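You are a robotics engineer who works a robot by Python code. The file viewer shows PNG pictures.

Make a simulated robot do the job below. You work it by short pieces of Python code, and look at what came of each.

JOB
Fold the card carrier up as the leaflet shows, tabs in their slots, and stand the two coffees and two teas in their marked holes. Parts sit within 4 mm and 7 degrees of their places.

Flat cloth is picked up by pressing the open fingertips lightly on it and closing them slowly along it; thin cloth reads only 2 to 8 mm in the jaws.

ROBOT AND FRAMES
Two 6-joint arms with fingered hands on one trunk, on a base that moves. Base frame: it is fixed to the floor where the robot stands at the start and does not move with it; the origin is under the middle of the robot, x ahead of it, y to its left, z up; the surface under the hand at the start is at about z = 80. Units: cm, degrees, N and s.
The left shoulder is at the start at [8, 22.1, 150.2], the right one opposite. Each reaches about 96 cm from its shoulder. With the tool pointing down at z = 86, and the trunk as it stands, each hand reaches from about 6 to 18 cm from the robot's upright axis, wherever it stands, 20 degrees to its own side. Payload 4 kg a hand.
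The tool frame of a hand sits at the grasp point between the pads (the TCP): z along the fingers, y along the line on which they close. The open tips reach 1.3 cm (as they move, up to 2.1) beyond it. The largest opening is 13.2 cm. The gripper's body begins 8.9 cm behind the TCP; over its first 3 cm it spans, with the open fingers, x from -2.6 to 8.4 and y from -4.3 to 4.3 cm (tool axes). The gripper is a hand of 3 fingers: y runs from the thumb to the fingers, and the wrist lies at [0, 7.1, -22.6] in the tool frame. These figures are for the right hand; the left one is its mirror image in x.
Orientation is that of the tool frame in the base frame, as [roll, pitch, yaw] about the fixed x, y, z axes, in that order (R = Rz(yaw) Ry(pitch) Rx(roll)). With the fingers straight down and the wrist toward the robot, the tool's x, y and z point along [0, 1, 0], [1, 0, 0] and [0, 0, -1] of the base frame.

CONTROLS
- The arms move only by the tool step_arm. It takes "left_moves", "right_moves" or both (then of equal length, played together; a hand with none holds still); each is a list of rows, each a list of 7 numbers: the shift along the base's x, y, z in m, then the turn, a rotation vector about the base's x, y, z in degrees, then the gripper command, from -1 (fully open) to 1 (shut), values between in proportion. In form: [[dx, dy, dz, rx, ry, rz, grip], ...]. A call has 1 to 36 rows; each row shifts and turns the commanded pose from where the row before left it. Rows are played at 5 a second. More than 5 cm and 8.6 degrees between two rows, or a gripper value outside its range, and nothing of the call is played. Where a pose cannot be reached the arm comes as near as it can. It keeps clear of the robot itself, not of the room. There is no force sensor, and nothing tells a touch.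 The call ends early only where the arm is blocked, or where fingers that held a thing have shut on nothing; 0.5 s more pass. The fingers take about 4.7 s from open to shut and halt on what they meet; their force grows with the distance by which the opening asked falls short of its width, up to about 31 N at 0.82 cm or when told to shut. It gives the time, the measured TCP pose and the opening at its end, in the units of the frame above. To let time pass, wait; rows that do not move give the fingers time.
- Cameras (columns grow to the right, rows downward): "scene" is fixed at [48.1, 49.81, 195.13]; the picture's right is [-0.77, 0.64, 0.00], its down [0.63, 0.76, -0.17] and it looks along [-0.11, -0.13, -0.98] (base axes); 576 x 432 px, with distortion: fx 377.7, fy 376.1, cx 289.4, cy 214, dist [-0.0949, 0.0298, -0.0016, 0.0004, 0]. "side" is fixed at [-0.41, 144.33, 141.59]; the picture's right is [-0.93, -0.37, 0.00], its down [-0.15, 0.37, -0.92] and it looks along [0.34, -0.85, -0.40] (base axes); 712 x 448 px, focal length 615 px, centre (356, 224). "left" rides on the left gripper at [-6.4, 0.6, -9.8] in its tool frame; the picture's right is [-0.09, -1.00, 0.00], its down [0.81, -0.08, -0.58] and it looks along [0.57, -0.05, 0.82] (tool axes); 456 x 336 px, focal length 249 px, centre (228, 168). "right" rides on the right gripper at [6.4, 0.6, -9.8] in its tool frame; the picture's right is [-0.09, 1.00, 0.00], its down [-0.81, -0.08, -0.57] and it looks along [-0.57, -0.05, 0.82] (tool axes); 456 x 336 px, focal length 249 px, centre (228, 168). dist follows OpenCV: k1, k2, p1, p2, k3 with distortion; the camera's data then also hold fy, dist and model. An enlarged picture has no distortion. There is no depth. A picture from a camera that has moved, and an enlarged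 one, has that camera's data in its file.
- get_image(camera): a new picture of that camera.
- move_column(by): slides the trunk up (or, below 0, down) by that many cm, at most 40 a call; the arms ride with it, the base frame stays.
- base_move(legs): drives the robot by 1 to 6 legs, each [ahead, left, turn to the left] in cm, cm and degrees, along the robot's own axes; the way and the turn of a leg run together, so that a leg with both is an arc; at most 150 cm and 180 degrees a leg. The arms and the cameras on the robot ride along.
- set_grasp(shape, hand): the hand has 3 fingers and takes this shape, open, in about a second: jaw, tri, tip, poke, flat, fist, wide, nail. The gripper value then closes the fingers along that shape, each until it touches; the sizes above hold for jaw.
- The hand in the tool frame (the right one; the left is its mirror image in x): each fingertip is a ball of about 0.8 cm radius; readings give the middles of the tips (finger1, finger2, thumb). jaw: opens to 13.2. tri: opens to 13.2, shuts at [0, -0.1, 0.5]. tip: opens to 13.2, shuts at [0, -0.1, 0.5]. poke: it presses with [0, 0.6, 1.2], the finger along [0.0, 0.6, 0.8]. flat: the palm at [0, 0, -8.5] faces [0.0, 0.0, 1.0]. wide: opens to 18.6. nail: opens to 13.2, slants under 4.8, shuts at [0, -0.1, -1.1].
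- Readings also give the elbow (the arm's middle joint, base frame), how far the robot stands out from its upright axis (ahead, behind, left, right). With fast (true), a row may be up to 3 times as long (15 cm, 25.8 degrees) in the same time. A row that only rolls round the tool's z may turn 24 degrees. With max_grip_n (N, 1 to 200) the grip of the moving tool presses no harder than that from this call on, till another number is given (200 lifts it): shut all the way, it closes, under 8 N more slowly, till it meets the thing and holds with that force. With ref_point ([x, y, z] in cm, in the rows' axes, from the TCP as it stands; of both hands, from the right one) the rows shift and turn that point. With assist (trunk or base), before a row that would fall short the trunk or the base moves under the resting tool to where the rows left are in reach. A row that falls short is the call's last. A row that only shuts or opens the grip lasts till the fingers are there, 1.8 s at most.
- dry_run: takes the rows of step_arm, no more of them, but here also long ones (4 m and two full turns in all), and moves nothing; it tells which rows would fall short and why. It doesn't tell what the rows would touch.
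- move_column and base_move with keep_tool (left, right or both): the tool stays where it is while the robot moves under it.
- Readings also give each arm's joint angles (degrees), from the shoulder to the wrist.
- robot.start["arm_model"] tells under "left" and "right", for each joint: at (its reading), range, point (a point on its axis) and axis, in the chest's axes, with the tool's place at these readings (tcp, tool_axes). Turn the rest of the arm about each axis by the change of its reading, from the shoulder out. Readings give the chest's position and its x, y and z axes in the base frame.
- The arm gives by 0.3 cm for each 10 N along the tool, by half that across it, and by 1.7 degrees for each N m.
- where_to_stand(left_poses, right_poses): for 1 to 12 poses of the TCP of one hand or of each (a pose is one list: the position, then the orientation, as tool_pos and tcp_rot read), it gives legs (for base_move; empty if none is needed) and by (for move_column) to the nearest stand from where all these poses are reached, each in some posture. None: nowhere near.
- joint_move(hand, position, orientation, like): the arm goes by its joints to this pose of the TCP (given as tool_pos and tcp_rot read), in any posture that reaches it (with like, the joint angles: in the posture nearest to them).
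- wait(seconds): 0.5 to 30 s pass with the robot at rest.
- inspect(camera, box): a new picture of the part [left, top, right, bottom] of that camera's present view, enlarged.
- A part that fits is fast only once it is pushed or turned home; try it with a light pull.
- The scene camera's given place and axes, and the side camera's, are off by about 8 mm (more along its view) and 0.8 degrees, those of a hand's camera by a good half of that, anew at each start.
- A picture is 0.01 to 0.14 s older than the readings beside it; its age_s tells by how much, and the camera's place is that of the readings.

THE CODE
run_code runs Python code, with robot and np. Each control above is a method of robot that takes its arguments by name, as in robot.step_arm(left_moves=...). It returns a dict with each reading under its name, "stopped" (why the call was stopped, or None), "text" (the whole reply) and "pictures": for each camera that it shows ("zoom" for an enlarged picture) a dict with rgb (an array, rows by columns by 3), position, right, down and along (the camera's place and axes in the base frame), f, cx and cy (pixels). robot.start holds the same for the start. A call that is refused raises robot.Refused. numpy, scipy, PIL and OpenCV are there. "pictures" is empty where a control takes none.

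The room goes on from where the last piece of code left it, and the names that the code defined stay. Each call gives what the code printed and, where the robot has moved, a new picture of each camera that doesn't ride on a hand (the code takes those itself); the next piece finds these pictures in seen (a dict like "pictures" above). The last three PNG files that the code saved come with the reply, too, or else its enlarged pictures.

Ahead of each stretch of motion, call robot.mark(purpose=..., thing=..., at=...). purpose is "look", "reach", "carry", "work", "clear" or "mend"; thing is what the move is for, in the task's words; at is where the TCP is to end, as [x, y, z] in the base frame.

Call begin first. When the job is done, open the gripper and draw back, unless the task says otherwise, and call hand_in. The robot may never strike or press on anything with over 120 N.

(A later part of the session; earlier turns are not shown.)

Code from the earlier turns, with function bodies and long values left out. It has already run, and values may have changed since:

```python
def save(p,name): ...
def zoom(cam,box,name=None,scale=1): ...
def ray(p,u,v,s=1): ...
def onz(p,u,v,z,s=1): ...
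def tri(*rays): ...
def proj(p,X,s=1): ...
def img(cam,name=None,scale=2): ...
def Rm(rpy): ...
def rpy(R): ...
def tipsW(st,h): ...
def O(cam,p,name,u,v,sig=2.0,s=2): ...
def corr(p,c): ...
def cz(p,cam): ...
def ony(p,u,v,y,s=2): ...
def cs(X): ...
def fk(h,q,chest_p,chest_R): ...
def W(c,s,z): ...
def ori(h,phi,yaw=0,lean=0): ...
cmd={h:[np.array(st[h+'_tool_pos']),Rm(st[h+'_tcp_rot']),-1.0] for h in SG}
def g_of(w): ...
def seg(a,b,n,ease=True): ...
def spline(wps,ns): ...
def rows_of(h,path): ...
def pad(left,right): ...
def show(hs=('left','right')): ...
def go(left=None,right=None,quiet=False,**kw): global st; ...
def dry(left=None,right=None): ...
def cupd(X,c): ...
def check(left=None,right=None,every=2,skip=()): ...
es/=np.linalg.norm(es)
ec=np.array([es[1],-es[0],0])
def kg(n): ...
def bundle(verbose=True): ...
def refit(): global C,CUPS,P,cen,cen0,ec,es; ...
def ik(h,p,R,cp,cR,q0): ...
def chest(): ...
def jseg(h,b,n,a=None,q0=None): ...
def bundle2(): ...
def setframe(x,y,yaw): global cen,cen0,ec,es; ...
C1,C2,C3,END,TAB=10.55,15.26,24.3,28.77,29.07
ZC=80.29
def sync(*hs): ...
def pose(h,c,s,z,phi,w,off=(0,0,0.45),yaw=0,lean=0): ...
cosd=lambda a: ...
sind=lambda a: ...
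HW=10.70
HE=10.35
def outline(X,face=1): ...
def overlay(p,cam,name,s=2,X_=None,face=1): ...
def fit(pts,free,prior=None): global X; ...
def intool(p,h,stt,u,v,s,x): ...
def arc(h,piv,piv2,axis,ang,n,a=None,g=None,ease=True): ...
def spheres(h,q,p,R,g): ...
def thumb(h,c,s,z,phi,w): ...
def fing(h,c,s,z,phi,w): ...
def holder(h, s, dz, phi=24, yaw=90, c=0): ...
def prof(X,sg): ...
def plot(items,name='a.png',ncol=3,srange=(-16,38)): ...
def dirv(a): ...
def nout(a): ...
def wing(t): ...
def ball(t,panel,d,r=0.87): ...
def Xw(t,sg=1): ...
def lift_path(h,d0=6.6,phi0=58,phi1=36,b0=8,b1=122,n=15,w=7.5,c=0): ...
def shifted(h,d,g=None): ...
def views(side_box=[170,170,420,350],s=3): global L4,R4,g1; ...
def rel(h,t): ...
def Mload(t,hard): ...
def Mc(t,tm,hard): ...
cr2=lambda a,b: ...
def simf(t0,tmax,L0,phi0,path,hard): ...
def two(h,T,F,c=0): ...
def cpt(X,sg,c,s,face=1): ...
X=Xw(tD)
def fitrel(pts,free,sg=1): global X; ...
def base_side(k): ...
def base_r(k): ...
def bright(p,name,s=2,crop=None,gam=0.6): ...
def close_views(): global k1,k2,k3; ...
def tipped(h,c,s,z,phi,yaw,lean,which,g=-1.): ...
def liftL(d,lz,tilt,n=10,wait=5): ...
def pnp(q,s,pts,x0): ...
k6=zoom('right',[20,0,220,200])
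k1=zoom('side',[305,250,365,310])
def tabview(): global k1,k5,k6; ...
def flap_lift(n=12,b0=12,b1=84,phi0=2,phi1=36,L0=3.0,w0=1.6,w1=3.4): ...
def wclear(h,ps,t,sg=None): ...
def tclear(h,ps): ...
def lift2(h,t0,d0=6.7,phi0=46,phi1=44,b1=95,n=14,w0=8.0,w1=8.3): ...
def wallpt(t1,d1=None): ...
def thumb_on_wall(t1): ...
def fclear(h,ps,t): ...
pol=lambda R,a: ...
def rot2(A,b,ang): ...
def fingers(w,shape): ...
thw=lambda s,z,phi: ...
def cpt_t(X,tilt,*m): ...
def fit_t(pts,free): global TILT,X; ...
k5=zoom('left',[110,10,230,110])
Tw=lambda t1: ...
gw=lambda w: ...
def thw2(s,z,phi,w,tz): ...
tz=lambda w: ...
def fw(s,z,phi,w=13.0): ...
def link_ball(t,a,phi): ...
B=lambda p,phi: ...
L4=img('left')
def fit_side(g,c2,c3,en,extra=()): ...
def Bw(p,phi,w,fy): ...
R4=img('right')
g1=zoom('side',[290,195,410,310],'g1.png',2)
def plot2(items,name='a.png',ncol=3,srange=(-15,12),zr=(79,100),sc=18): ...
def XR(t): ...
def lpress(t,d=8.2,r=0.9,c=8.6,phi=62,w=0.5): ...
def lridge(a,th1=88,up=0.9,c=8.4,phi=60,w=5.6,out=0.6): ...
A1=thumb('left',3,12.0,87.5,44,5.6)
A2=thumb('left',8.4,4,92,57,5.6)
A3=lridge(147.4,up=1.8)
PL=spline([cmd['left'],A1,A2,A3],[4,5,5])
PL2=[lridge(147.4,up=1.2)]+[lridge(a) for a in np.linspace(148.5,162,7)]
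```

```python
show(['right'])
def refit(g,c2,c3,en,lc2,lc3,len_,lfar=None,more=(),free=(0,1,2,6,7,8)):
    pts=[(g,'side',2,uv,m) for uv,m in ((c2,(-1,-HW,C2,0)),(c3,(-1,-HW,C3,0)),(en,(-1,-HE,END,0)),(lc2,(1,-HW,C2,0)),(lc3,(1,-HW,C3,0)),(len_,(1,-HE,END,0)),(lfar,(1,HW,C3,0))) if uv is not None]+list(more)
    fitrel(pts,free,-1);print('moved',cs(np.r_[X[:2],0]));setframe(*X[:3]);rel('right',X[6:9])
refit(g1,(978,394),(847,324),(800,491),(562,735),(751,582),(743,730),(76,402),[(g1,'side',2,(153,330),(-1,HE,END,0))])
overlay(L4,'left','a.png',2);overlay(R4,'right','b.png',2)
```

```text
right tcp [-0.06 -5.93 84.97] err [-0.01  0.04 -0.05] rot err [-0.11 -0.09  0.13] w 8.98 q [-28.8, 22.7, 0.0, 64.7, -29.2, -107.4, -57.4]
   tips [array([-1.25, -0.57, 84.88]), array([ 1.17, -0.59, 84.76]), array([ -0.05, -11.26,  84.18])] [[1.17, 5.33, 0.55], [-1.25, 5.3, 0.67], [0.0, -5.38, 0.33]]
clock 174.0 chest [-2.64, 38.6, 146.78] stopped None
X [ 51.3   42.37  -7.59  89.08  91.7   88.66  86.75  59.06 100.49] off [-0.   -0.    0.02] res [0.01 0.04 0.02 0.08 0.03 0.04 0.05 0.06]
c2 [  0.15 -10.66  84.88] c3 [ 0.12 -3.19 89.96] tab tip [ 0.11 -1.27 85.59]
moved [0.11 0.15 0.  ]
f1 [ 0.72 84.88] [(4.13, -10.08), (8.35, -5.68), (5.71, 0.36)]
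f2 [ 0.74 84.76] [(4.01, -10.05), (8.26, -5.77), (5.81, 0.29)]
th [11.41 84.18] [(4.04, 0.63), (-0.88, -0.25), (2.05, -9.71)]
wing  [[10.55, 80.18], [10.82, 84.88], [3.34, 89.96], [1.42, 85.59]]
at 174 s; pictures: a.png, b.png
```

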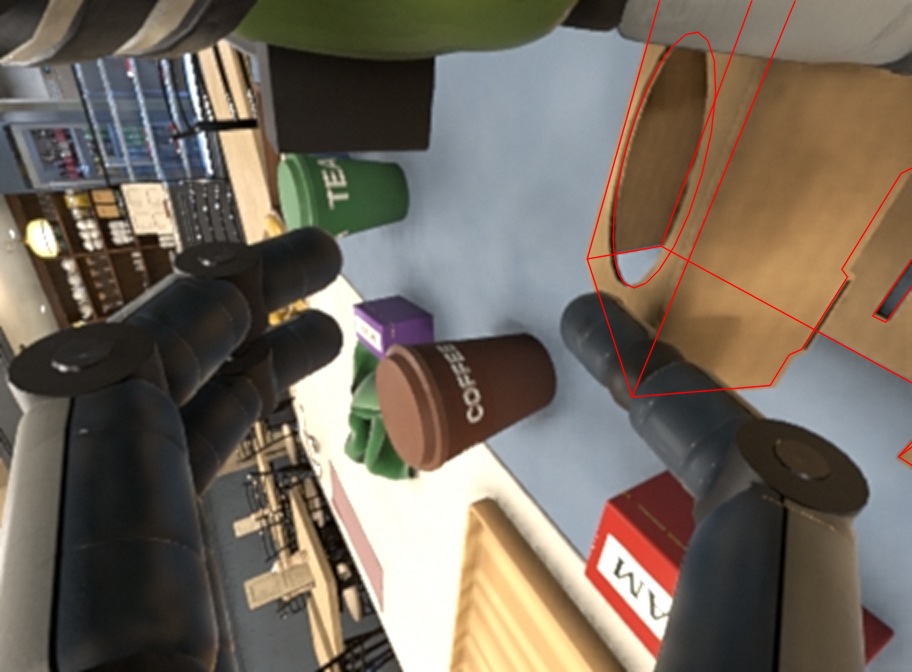

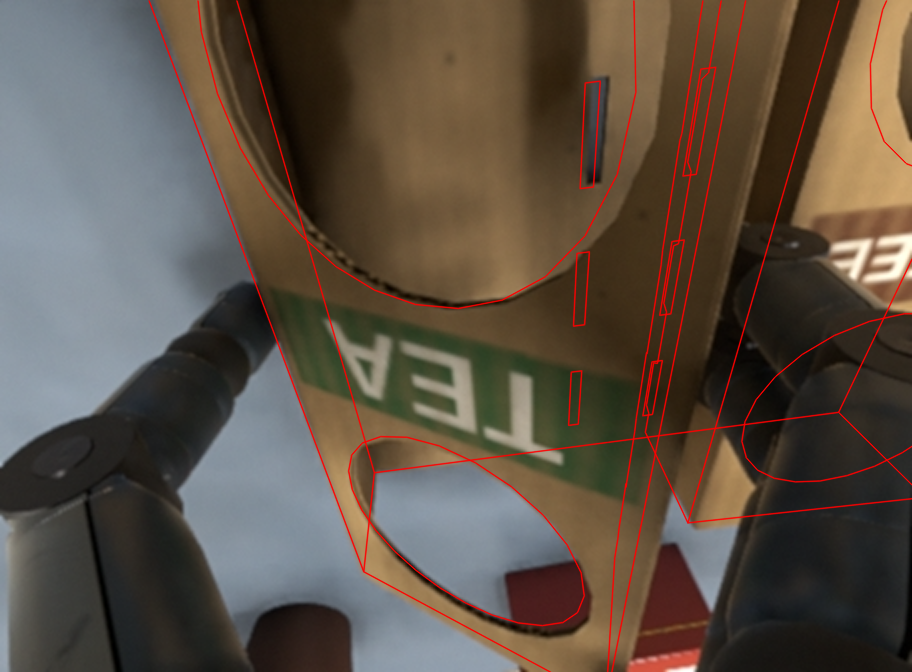

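```python
X[:2]+=0.15*es[:2];setframe(*X[:3])
PL2=[lridge(146,87,up=1.1)]+[lridge(a,87) for a in np.linspace(147,162,8)]
robot.mark(purpose='work',thing='right wing of the card carrier',at=[float(v) for v in PL2[-1][0]])
go(PL2,None);show(['right'])
X[6:9]=[87,75,97]
views([270,195,400,310],2)
```

```text
left tcp [ 8.4  -4.47 91.99] err [-0.03 -0.2   0.02] rot err [ 0.1  -0.01  0.39] w 5.95 q [-7.8, 30.6, 0.0, 54.3, 20.1, -84.9, -91.2]
   tips [array([ 7.21, -6.72, 94.83]), array([ 9.65, -6.67, 94.8 ]), array([ 8.46, -2.75, 88.22])] [[-1.2, 3.58, 0.52], [1.24, 3.54, 0.5], [0.07, -4.12, 0.4]]
clock 176.4 chest [-2.64, 38.61, 146.78] stopped None
right tcp [-0.19 -6.22 84.99] err [ 0.    0.05 -0.03] rot err [-0.4   0.05  0.23] w 9.18 q [-29.0, 22.9, 0.0, 64.3, -29.4, -107.6, -57.4]
   tips [array([-1.37, -0.72, 84.95]), array([ 1.02, -0.68, 84.94]), array([ -0.12, -11.65,  84.24])] [[1.18, 5.48, 0.48], [-1.21, 5.52, 0.49], [-0.07, -5.48, 0.31]]
clock 176.4 chest [-2.64, 38.61, 146.78] stopped None
at 176 s; pictures: scene, side, a.png, b.png, c.png
```

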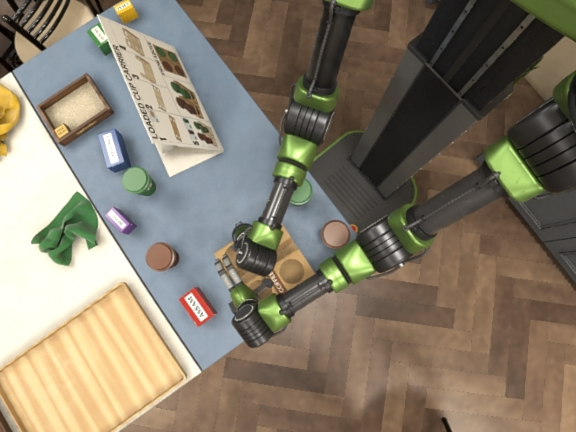

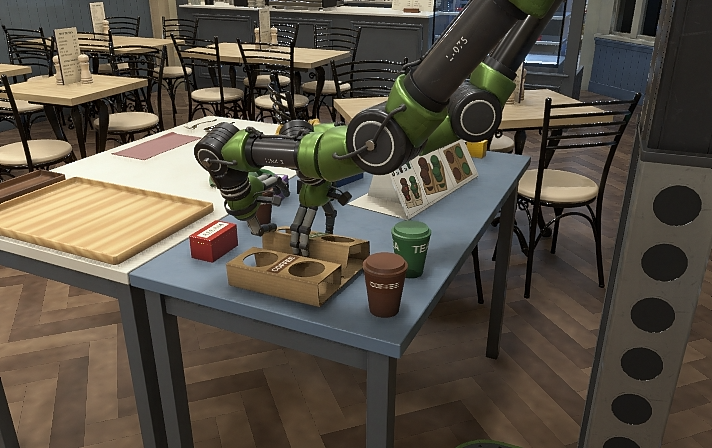

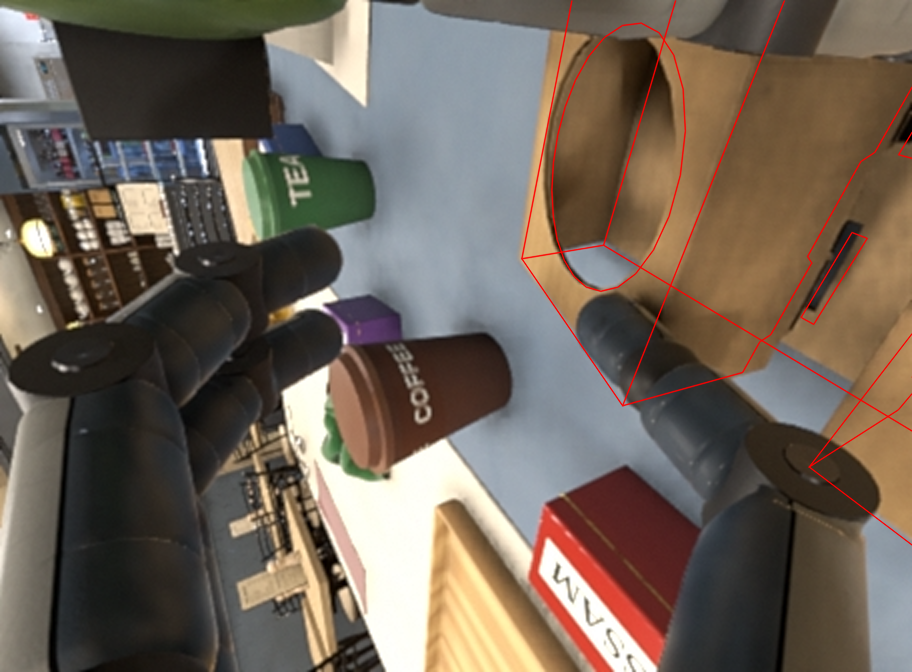

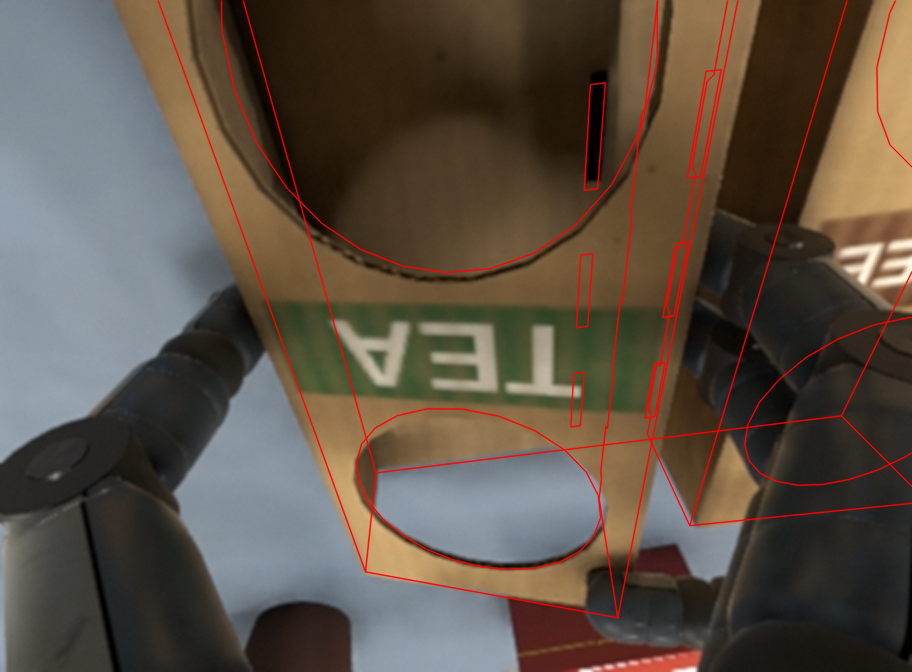

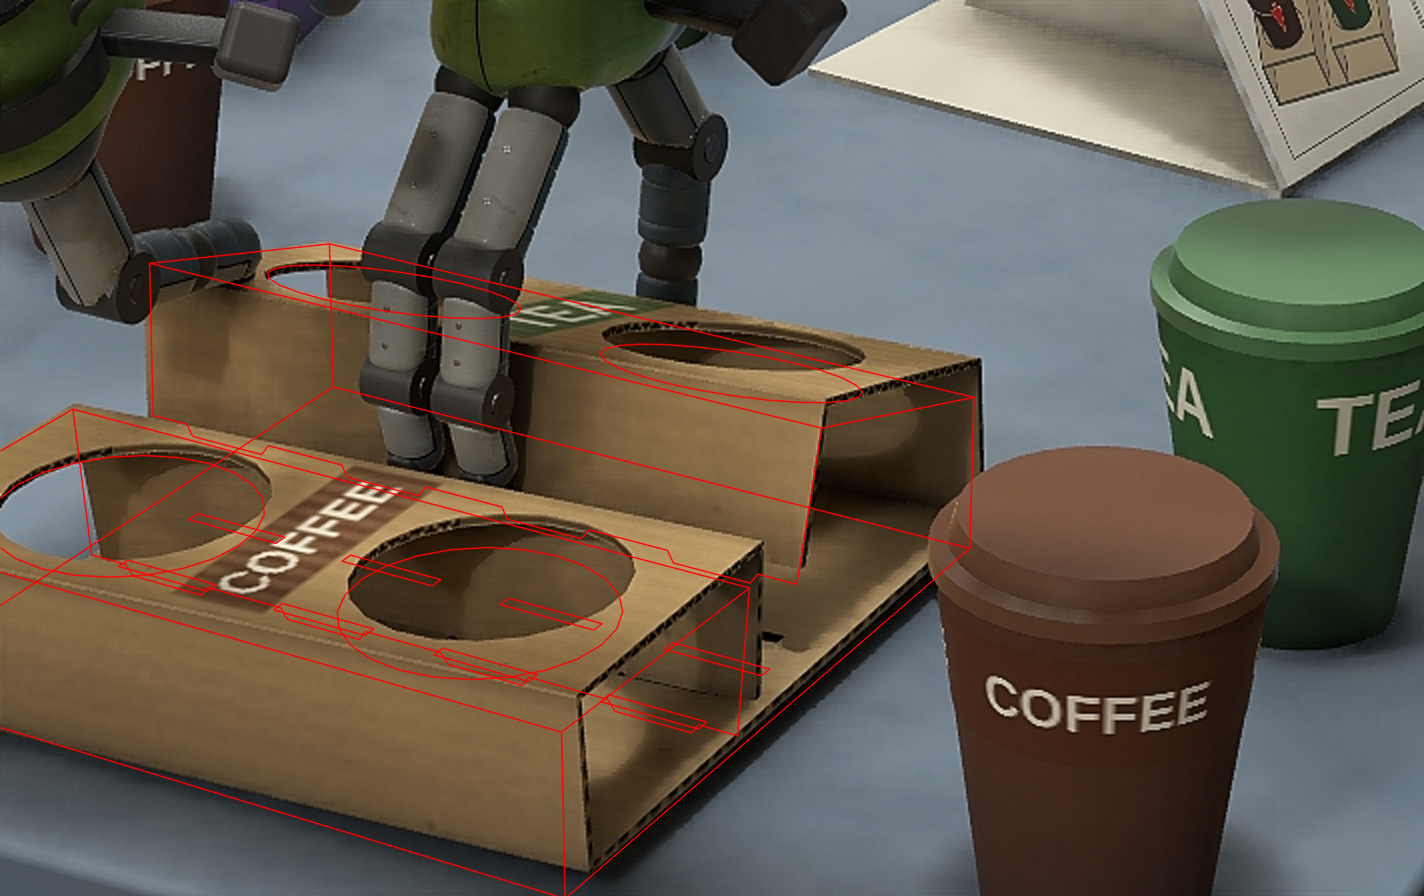

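```python
def rmid(sm,zf,phi):  # right hand by the middle between thumb and fingers (outward s) and the fingers' height
    R=ori('right',phi);off=R@np.array([0,5.4,0.5]);m=R@np.array([0,0,0.42])
    p=W(-0.1,-sm,0)-m;p[2]=zf-off[2];return [p,R,cmd['right'][2]]
n=10
PR=seg(cmd['right'],rmid(6.17,82.3,-6),n)
a_=[162,162.3,163.2,164.8,166.9,169.3,171.6,173.5,174.8,175.5]
PL=[lridge(a,87.5) for a in a_]
check(PL,PR);print(wclear('right',PR[-1],X[3:6],1),wing([87.5,88,93]))
dry(PL,PR)
robot.mark(purpose='work',thing='right wing of the card carrier',at=[float(v) for v in PR[-1][0]])
go(PL,PR)
X[6:9]=[87.5,88,93]
views([270,195,400,310],2)
```

```text
{'left ik': (-0.0, 9), 'left leaflet': (32.4, (0, 'dist')), 'left cups': (13.5, (9, 'dist', 'cofFar')), 'right ik': (-0.0, 9), 'right leaflet': (25.4, (0, 'prox')), 'right cups': (9.6, (0, 'cam', 'teaNear')), 'arms': (1.3, (9, 'fore', 'wrist'))}
{'left': array([ -7.,  33.,   0.,  47.,  20., -81., -94.]), 'right': array([ -32.,   31.,    0.,   47.,  -35., -107.,  -52.])}
(np.float64(0.63), 'mid', 3, np.float64(0.05)) (array([10.55, 80.18]), array([10.76, 84.89]), array([ 1.74, 85.59]), array([ 1.62, 80.83]))
left 10 max step 0.37863895149109916 0.0
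right 10 max step 0.21814693533596924 1.4435655201878979
every row is in reach
left fingertips at the last pose, as now bent (base frame): [[57.6, 35.5, 92.7], [60.0, 35.2, 92.7], [59.3, 39.2, 86.1]]
right fingertips at the last pose, as now bent (base frame): [[49.9, 42.0, 82.3], [52.3, 41.7, 82.3], [49.7, 31.0, 83.6]]
left tcp [ 8.43 -3.99 90.03] err [ 0.01 -0.18  0.15] rot err [-0.11 -0.09  0.28] w 5.54 q [-7.2, 32.1, 0.0, 48.1, 20.3, -80.6, -93.4]
   tips [array([ 7.24, -6.23, 92.87]), array([ 9.68, -6.18, 92.85]), array([ 8.51, -2.46, 86.61])] [[-1.2, 3.58, 0.52], [1.24, 3.54, 0.5], [0.08, -3.73, 0.38]]
right tcp [-0.11 -6.07 83.4 ] err [0.   0.05 0.04] rot err [-0.51 -0.04  0.48] w 9.12 q [-32.7, 30.3, 0.0, 47.3, -35.9, -107.5, -51.8]
   tips [array([-1.31, -0.83, 82.27]), array([ 1.06, -0.64, 82.29]), array([  0.01, -11.55,  83.71])] [[1.16, 5.35, 0.53], [-1.21, 5.52, 0.49], [-0.07, -5.48, 0.31]]
clock 178.8 chest [-2.64, 38.62, 146.78] stopped None
at 179 s; pictures: scene, side, a.png, b.png, c.png
```

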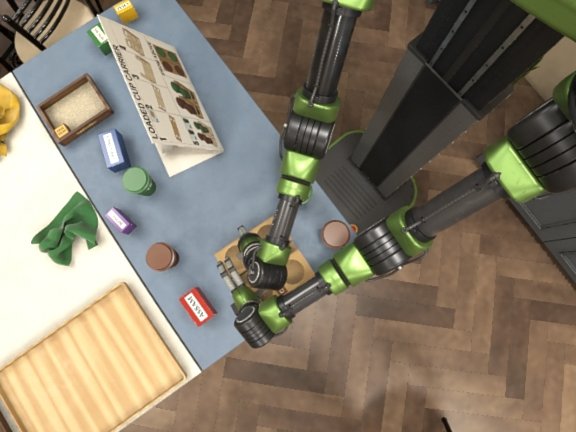

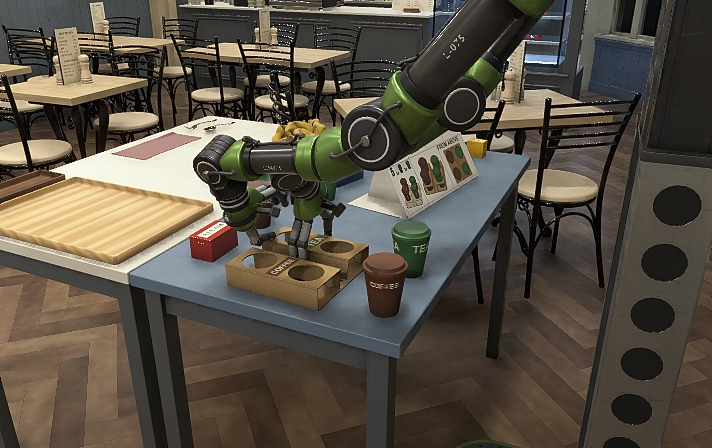

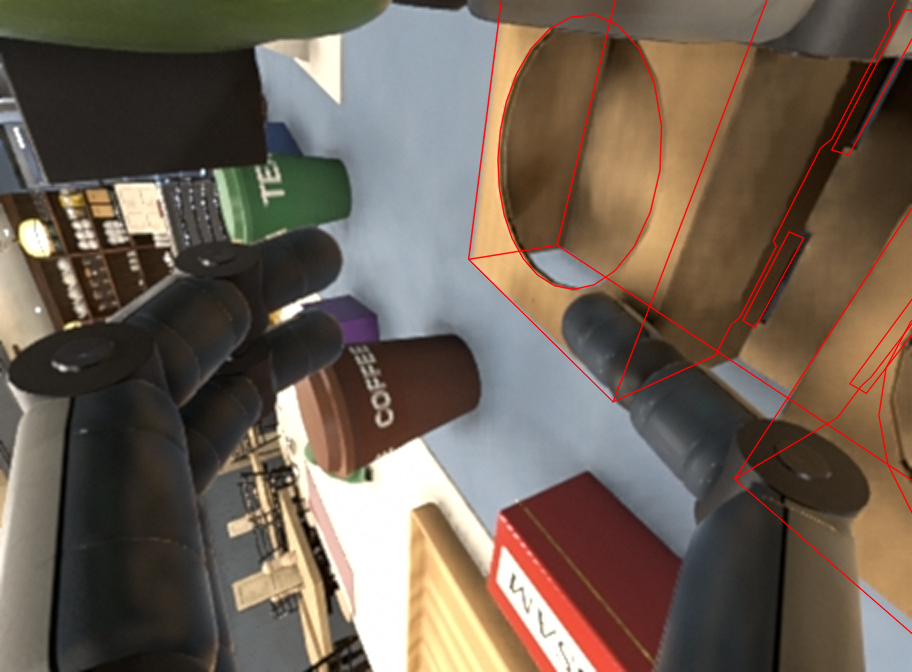

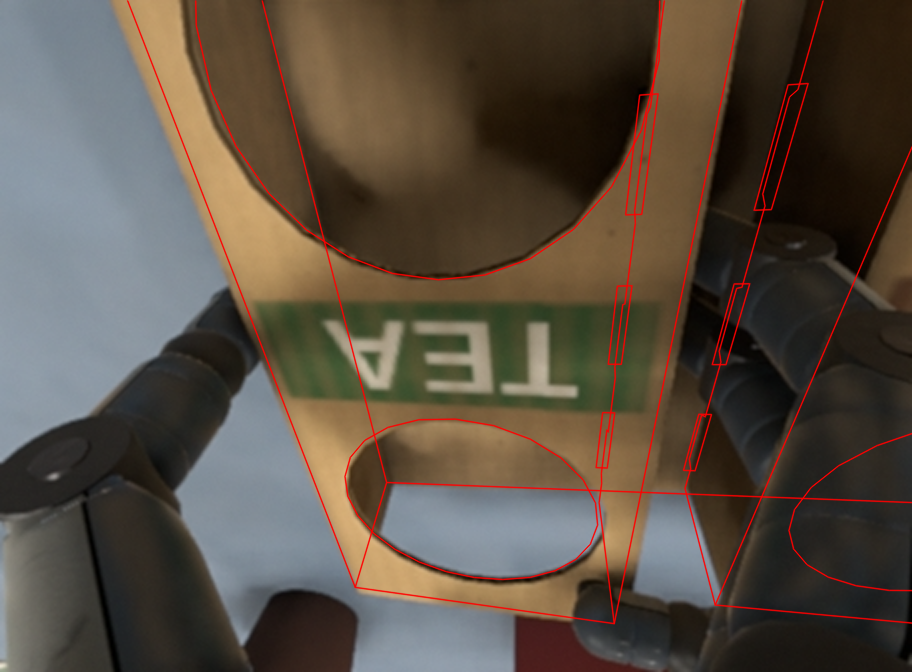

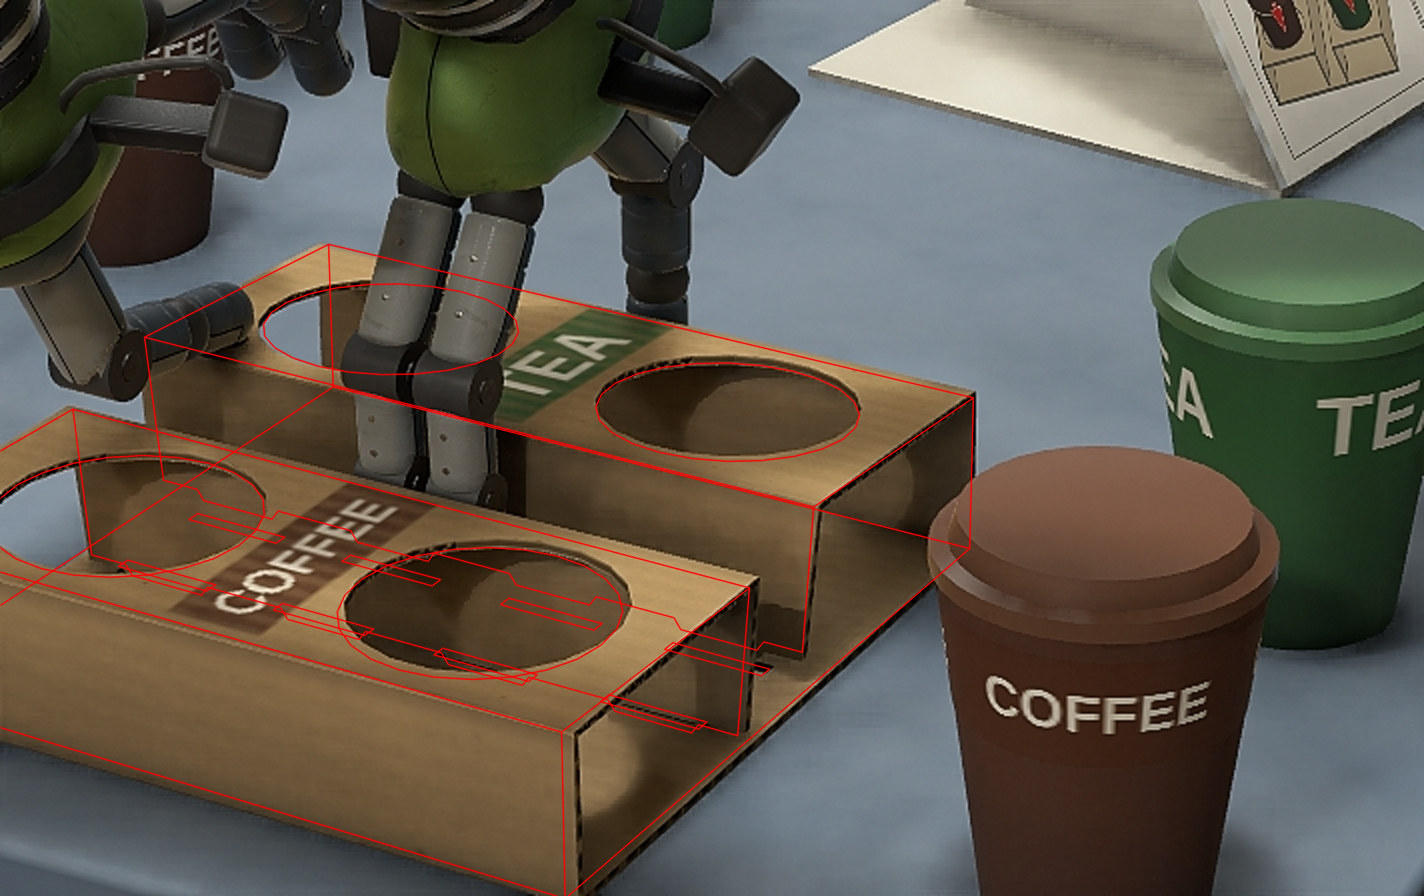

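```python
def tabview2():
    global k1,k5,k6
    k1=zoom('side',[325,265,360,300]);bright(k1,'a.png');k6=zoom('right',[260,20,380,140]);bright(k6,'b.png');k5=zoom('left',[336,0,456,200]);bright(k5,'c.png')
tabview2()
print(k1['rgb'].shape,k5['rgb'].shape,k6['rgb'].shape)
```

```text
(448, 712, 3) (336, 456, 3) (336, 456, 3)
at 179 s; pictures: a.png, b.png, c.png
```

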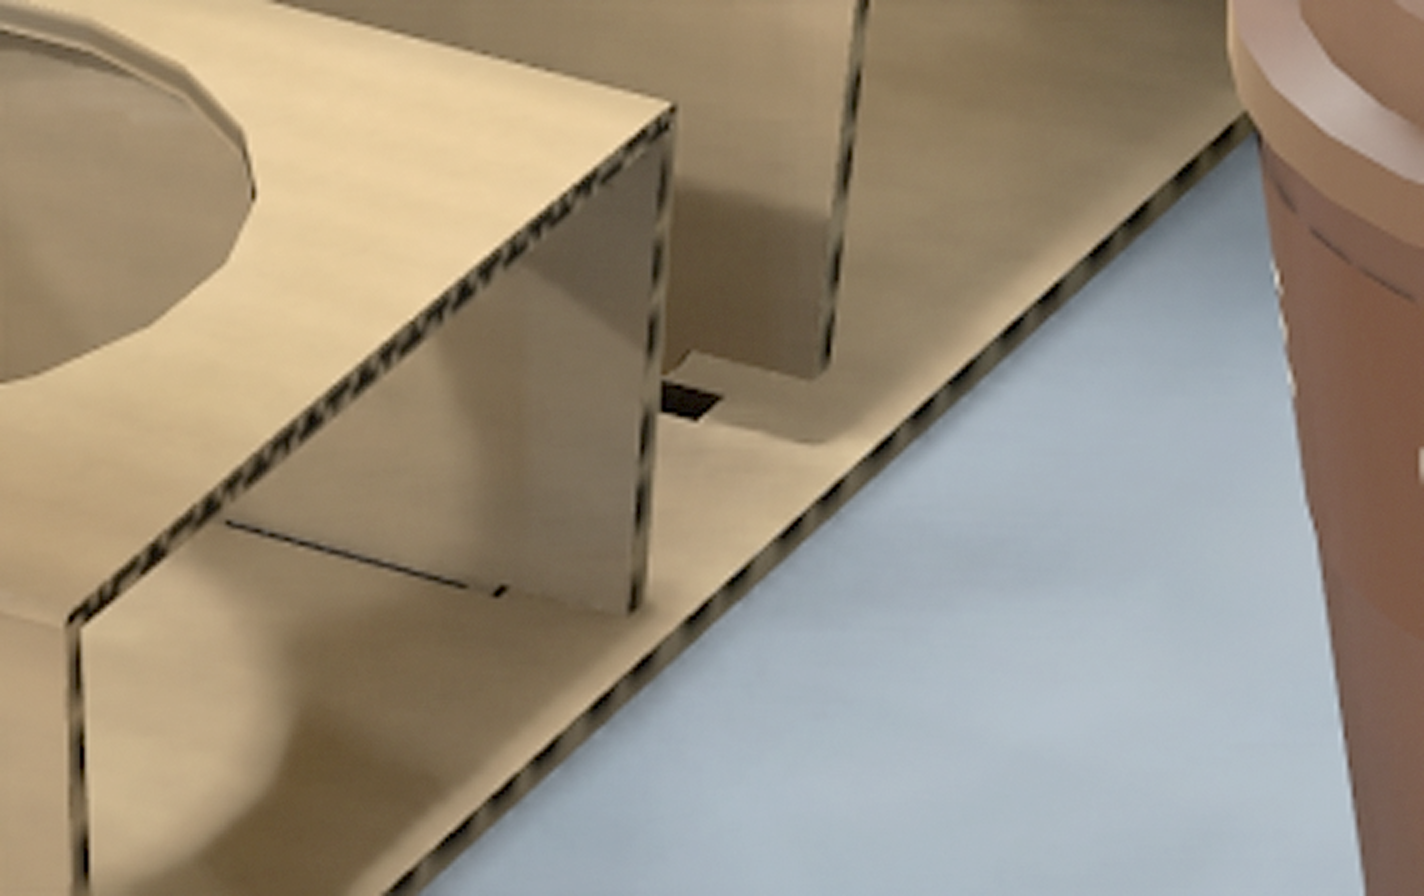

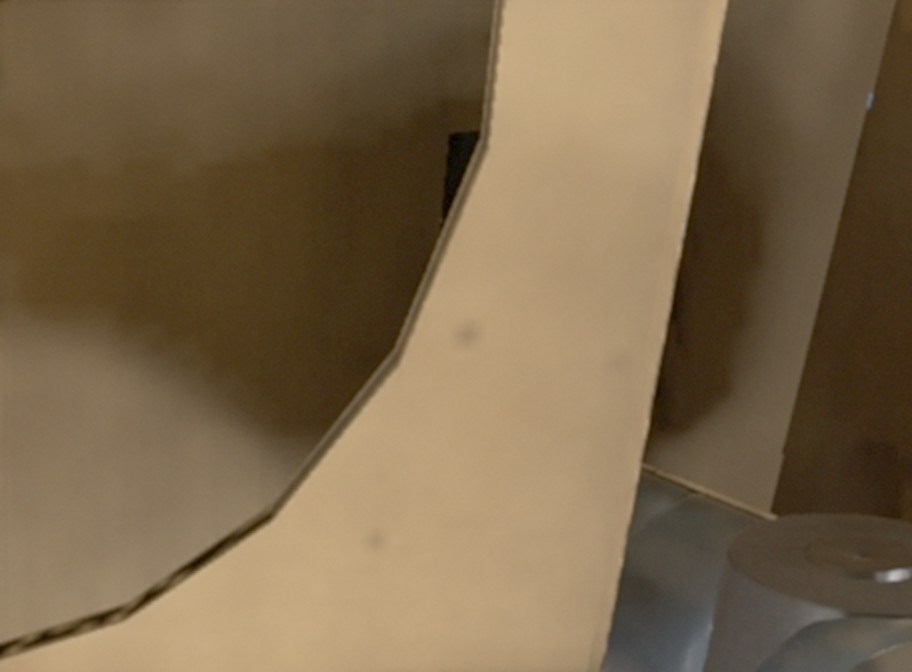

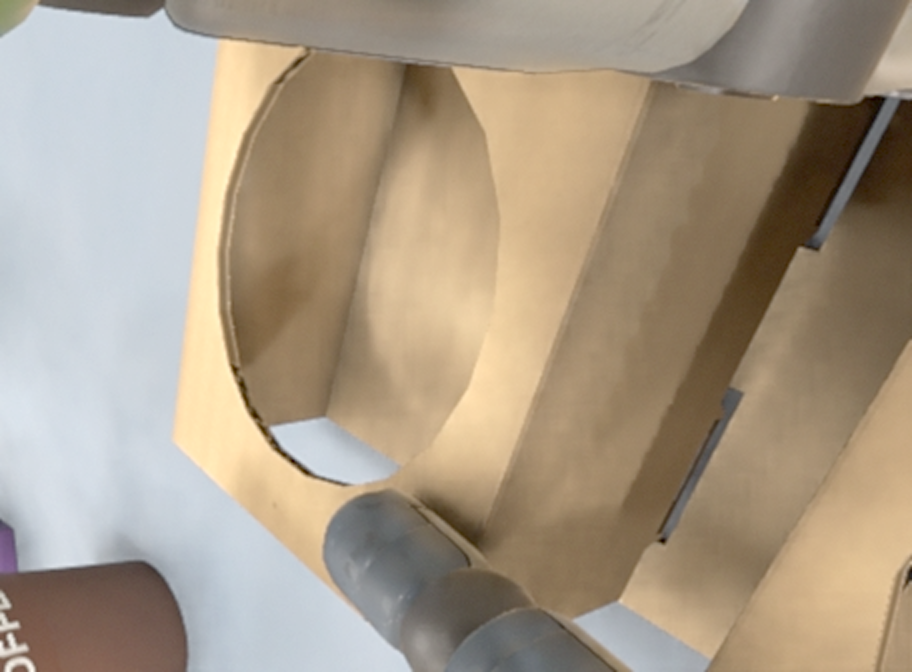

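```python
q1=cz(k1,'side');q5=cz(k5,'left')
def onc(q,u,v,s,c):
    o,d=ray(q,u,v,s);t=(c-cs(o)[0])/(d@ec);return cs(o+t*d)
def onzz(q,u,v,s,z):
    o,d=ray(q,u,v,s);t=(z-o[2])/d[2];return cs(o+t*d)
print('slot end',onzz(q1,700,421,2,ZC),onzz(q1,722,398,2,ZC),'left slot',onzz(q1,495,597,2,ZC),'left flap',onzz(q1,634,612,2,ZC))
c0=onzz(q1,634,612,2,ZC)[0]
print('flap end',onc(q1,824,374,2,c0))
print('L cam slot',onzz(q5,743,393,2,ZC),onzz(q5,665,543,2,ZC),onzz(q5,819,250,2,ZC))
for z in (80.3,80.45,80.6): print(z,'tab',onzz(q5,718,421,2,z),onzz(q5,815,232,2,z),'end',onzz(q5,760,322,2,z+.3))
```

```text
slot end [-9.39 -1.56 80.29] [-9.35 -1.98 80.29] left slot [-9.41  1.7  80.29] left flap [-10.48   1.37  80.29]
flap end [-10.48  -1.66  80.96]
L cam slot [ 6.14 -1.27 80.29] [ 9.01 -1.2  80.29] [ 3.93 -1.3  80.29]
80.3 tab [ 6.7 -1.4 80.3] [ 3.72 -1.47 80.3 ] end [ 5.01 -1.43 80.6 ]
80.45 tab [ 6.64 -1.34 80.45] [ 3.7  -1.41 80.45] end [ 4.98 -1.37 80.75]
80.6 tab [ 6.59 -1.28 80.6 ] [ 3.68 -1.35 80.6 ] end [ 4.94 -1.31 80.9 ]
at 179 s; pictures: none, as the robot has not moved
```

```python
PR=seg(cmd['right'],rmid(6.24,81.5,-7.3),4);PR+= [PR[-1]]*2
def lt(z,s=2.36,phi=61.5): return thumb('left',8.4,-s,z,phi,5.6)
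PL=seg(cmd['left'],lt(86.3),3)+[lt(86.15),lt(86.0),lt(85.85)]
check(PL,PR)
robot.mark(purpose='work',thing='right tabs into their slots',at=[float(v) for v in PL[-1][0]])
go(PL,PR)
tabview2()
```

```text
{'left ik': (-0.0, 5), 'left leaflet': (33.0, (0, 'dist')), 'left cups': (13.5, (0, 'dist', 'cofFar')), 'right ik': (-0.0, 5), 'right leaflet': (26.5, (0, 'prox')), 'right cups': (9.8, (4, 'cam', 'teaNear')), 'arms': (1.4, (0, 'fore', 'wrist'))}
{'left': array([ -7.,  33.,   0.,  44.,  22., -79., -95.]), 'right': array([ -33.,   32.,    0.,   42.,  -36., -106.,  -50.])}
left tcp [ 8.25 -3.72 89.22] err [-0.15  0.04 -0.06] rot err [ 0.48 -0.16  0.29] w 5.39 q [-6.9, 32.7, 0.0, 45.4, 21.3, -78.8, -94.7]
   tips [array([ 7.05, -5.92, 92.1 ]), array([ 9.49, -5.87, 92.08]), array([ 8.32, -2.35, 85.97])] [[-1.2, 3.58, 0.52], [1.24, 3.54, 0.5], [0.07, -3.51, 0.38]]
right tcp [-0.06 -6.03 82.98] err [0.06 0.15 0.3 ] rot err [-0.28  0.14  0.49] w 9.09 q [-32.9, 32.3, 0.0, 42.3, -36.2, -106.1, -50.4]
   tips [array([-1.27, -0.81, 81.75]), array([ 1.13, -0.72, 81.84]), array([  0.06, -11.5 ,  83.4 ])] [[1.16, 5.35, 0.53], [-1.24, 5.4, 0.43], [-0.07, -5.48, 0.31]]
clock 180.5 chest [-2.7, 38.71, 146.74] stopped None
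at 181 s; pictures: scene, side, a.png, b.png, c.png
```

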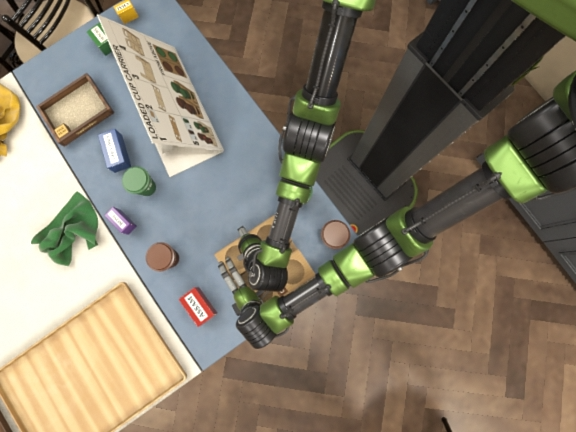

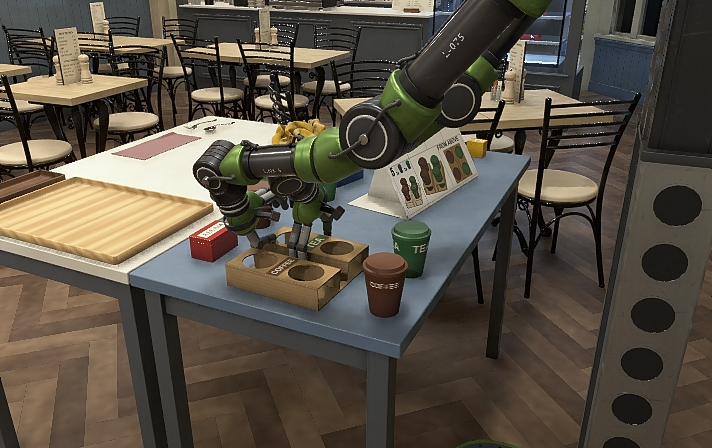

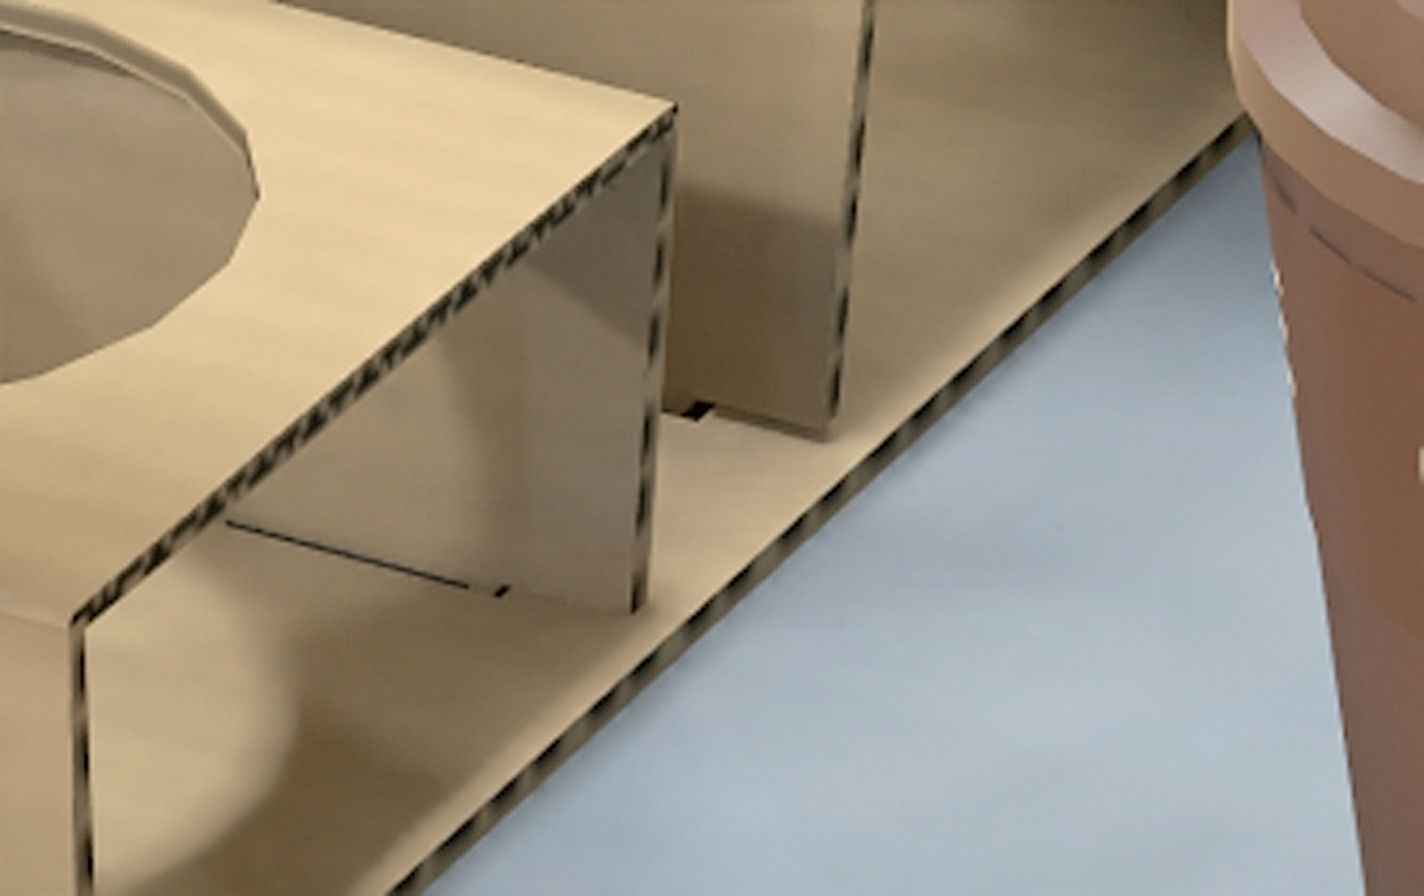

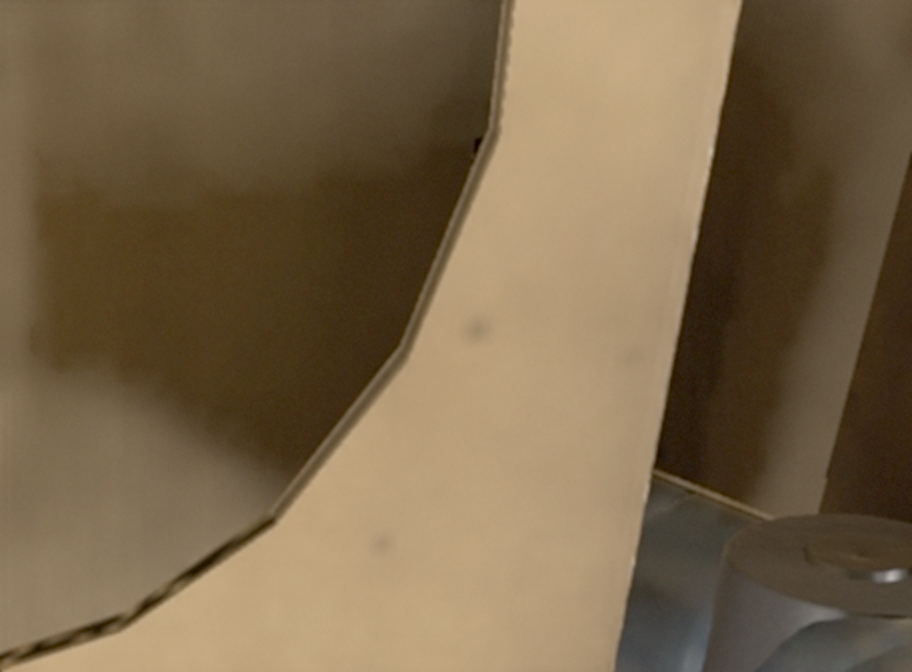

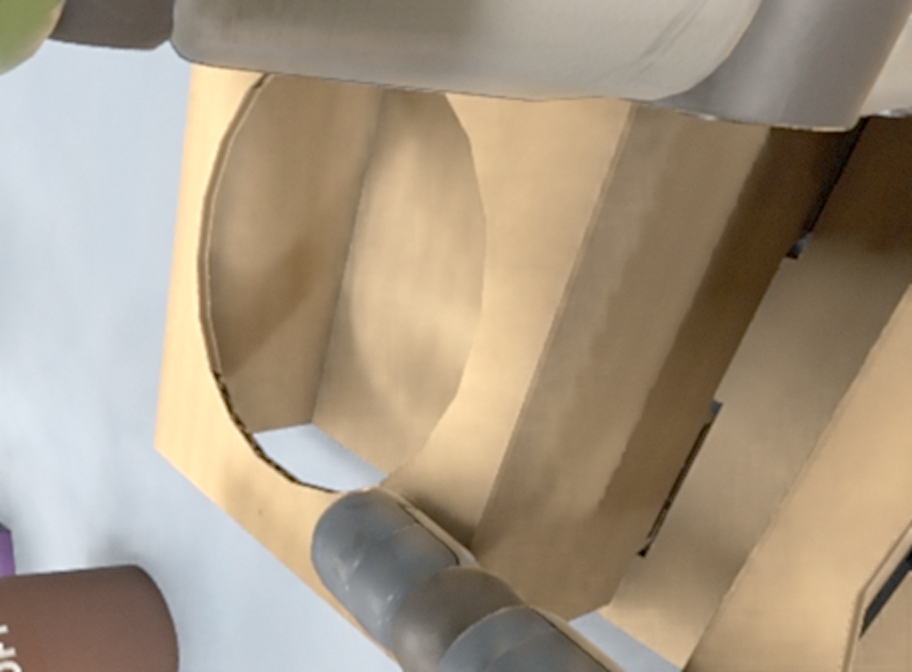

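```python
PL=[lt(z) for z in (85.65,85.4,85.15,84.95,84.95)]
robot.mark(purpose='work',thing='right tabs into their slots',at=[float(v) for v in PL[-1][0]])
go(PL,None,max_grip_n=30);show(['right'])
k1=zoom('side',[325,265,360,300]);bright(k1,'a.png');k5=zoom('left',[336,0,456,200]);bright(k5,'c.png');g1=zoom('side',[270,195,400,310],'b.png',2)
```

```text
left tcp [ 8.41 -3.53 88.8 ] err [0.04 0.21 0.42] rot err [ 0.48 -0.16  0.29] w 5.21 q [-6.7, 33.6, 0.0, 43.0, 21.5, -77.5, -95.4]
   tips [array([ 7.22, -5.72, 91.68]), array([ 9.66, -5.68, 91.66]), array([ 8.46, -2.25, 85.84])] [[-1.2, 3.58, 0.52], [1.24, 3.54, 0.5], [0.05, -3.21, 0.32]]
clock 182.1 chest [-2.72, 38.68, 146.82] stopped None
right tcp [-0.1  -6.02 82.93] err [0.02 0.16 0.25] rot err [-0.27  0.24  0.59] w 9.06 q [-32.8, 32.6, 0.0, 41.6, -36.2, -105.8, -50.2]
   tips [array([-1.32, -0.8 , 81.7 ]), array([ 1.08, -0.72, 81.79]), array([  0.02, -11.5 ,  83.35])] [[1.16, 5.35, 0.53], [-1.24, 5.4, 0.43], [-0.07, -5.48, 0.31]]
clock 182.1 chest [-2.72, 38.68, 146.82] stopped None
at 182 s; pictures: scene, side, a.png, c.png, b.png
```

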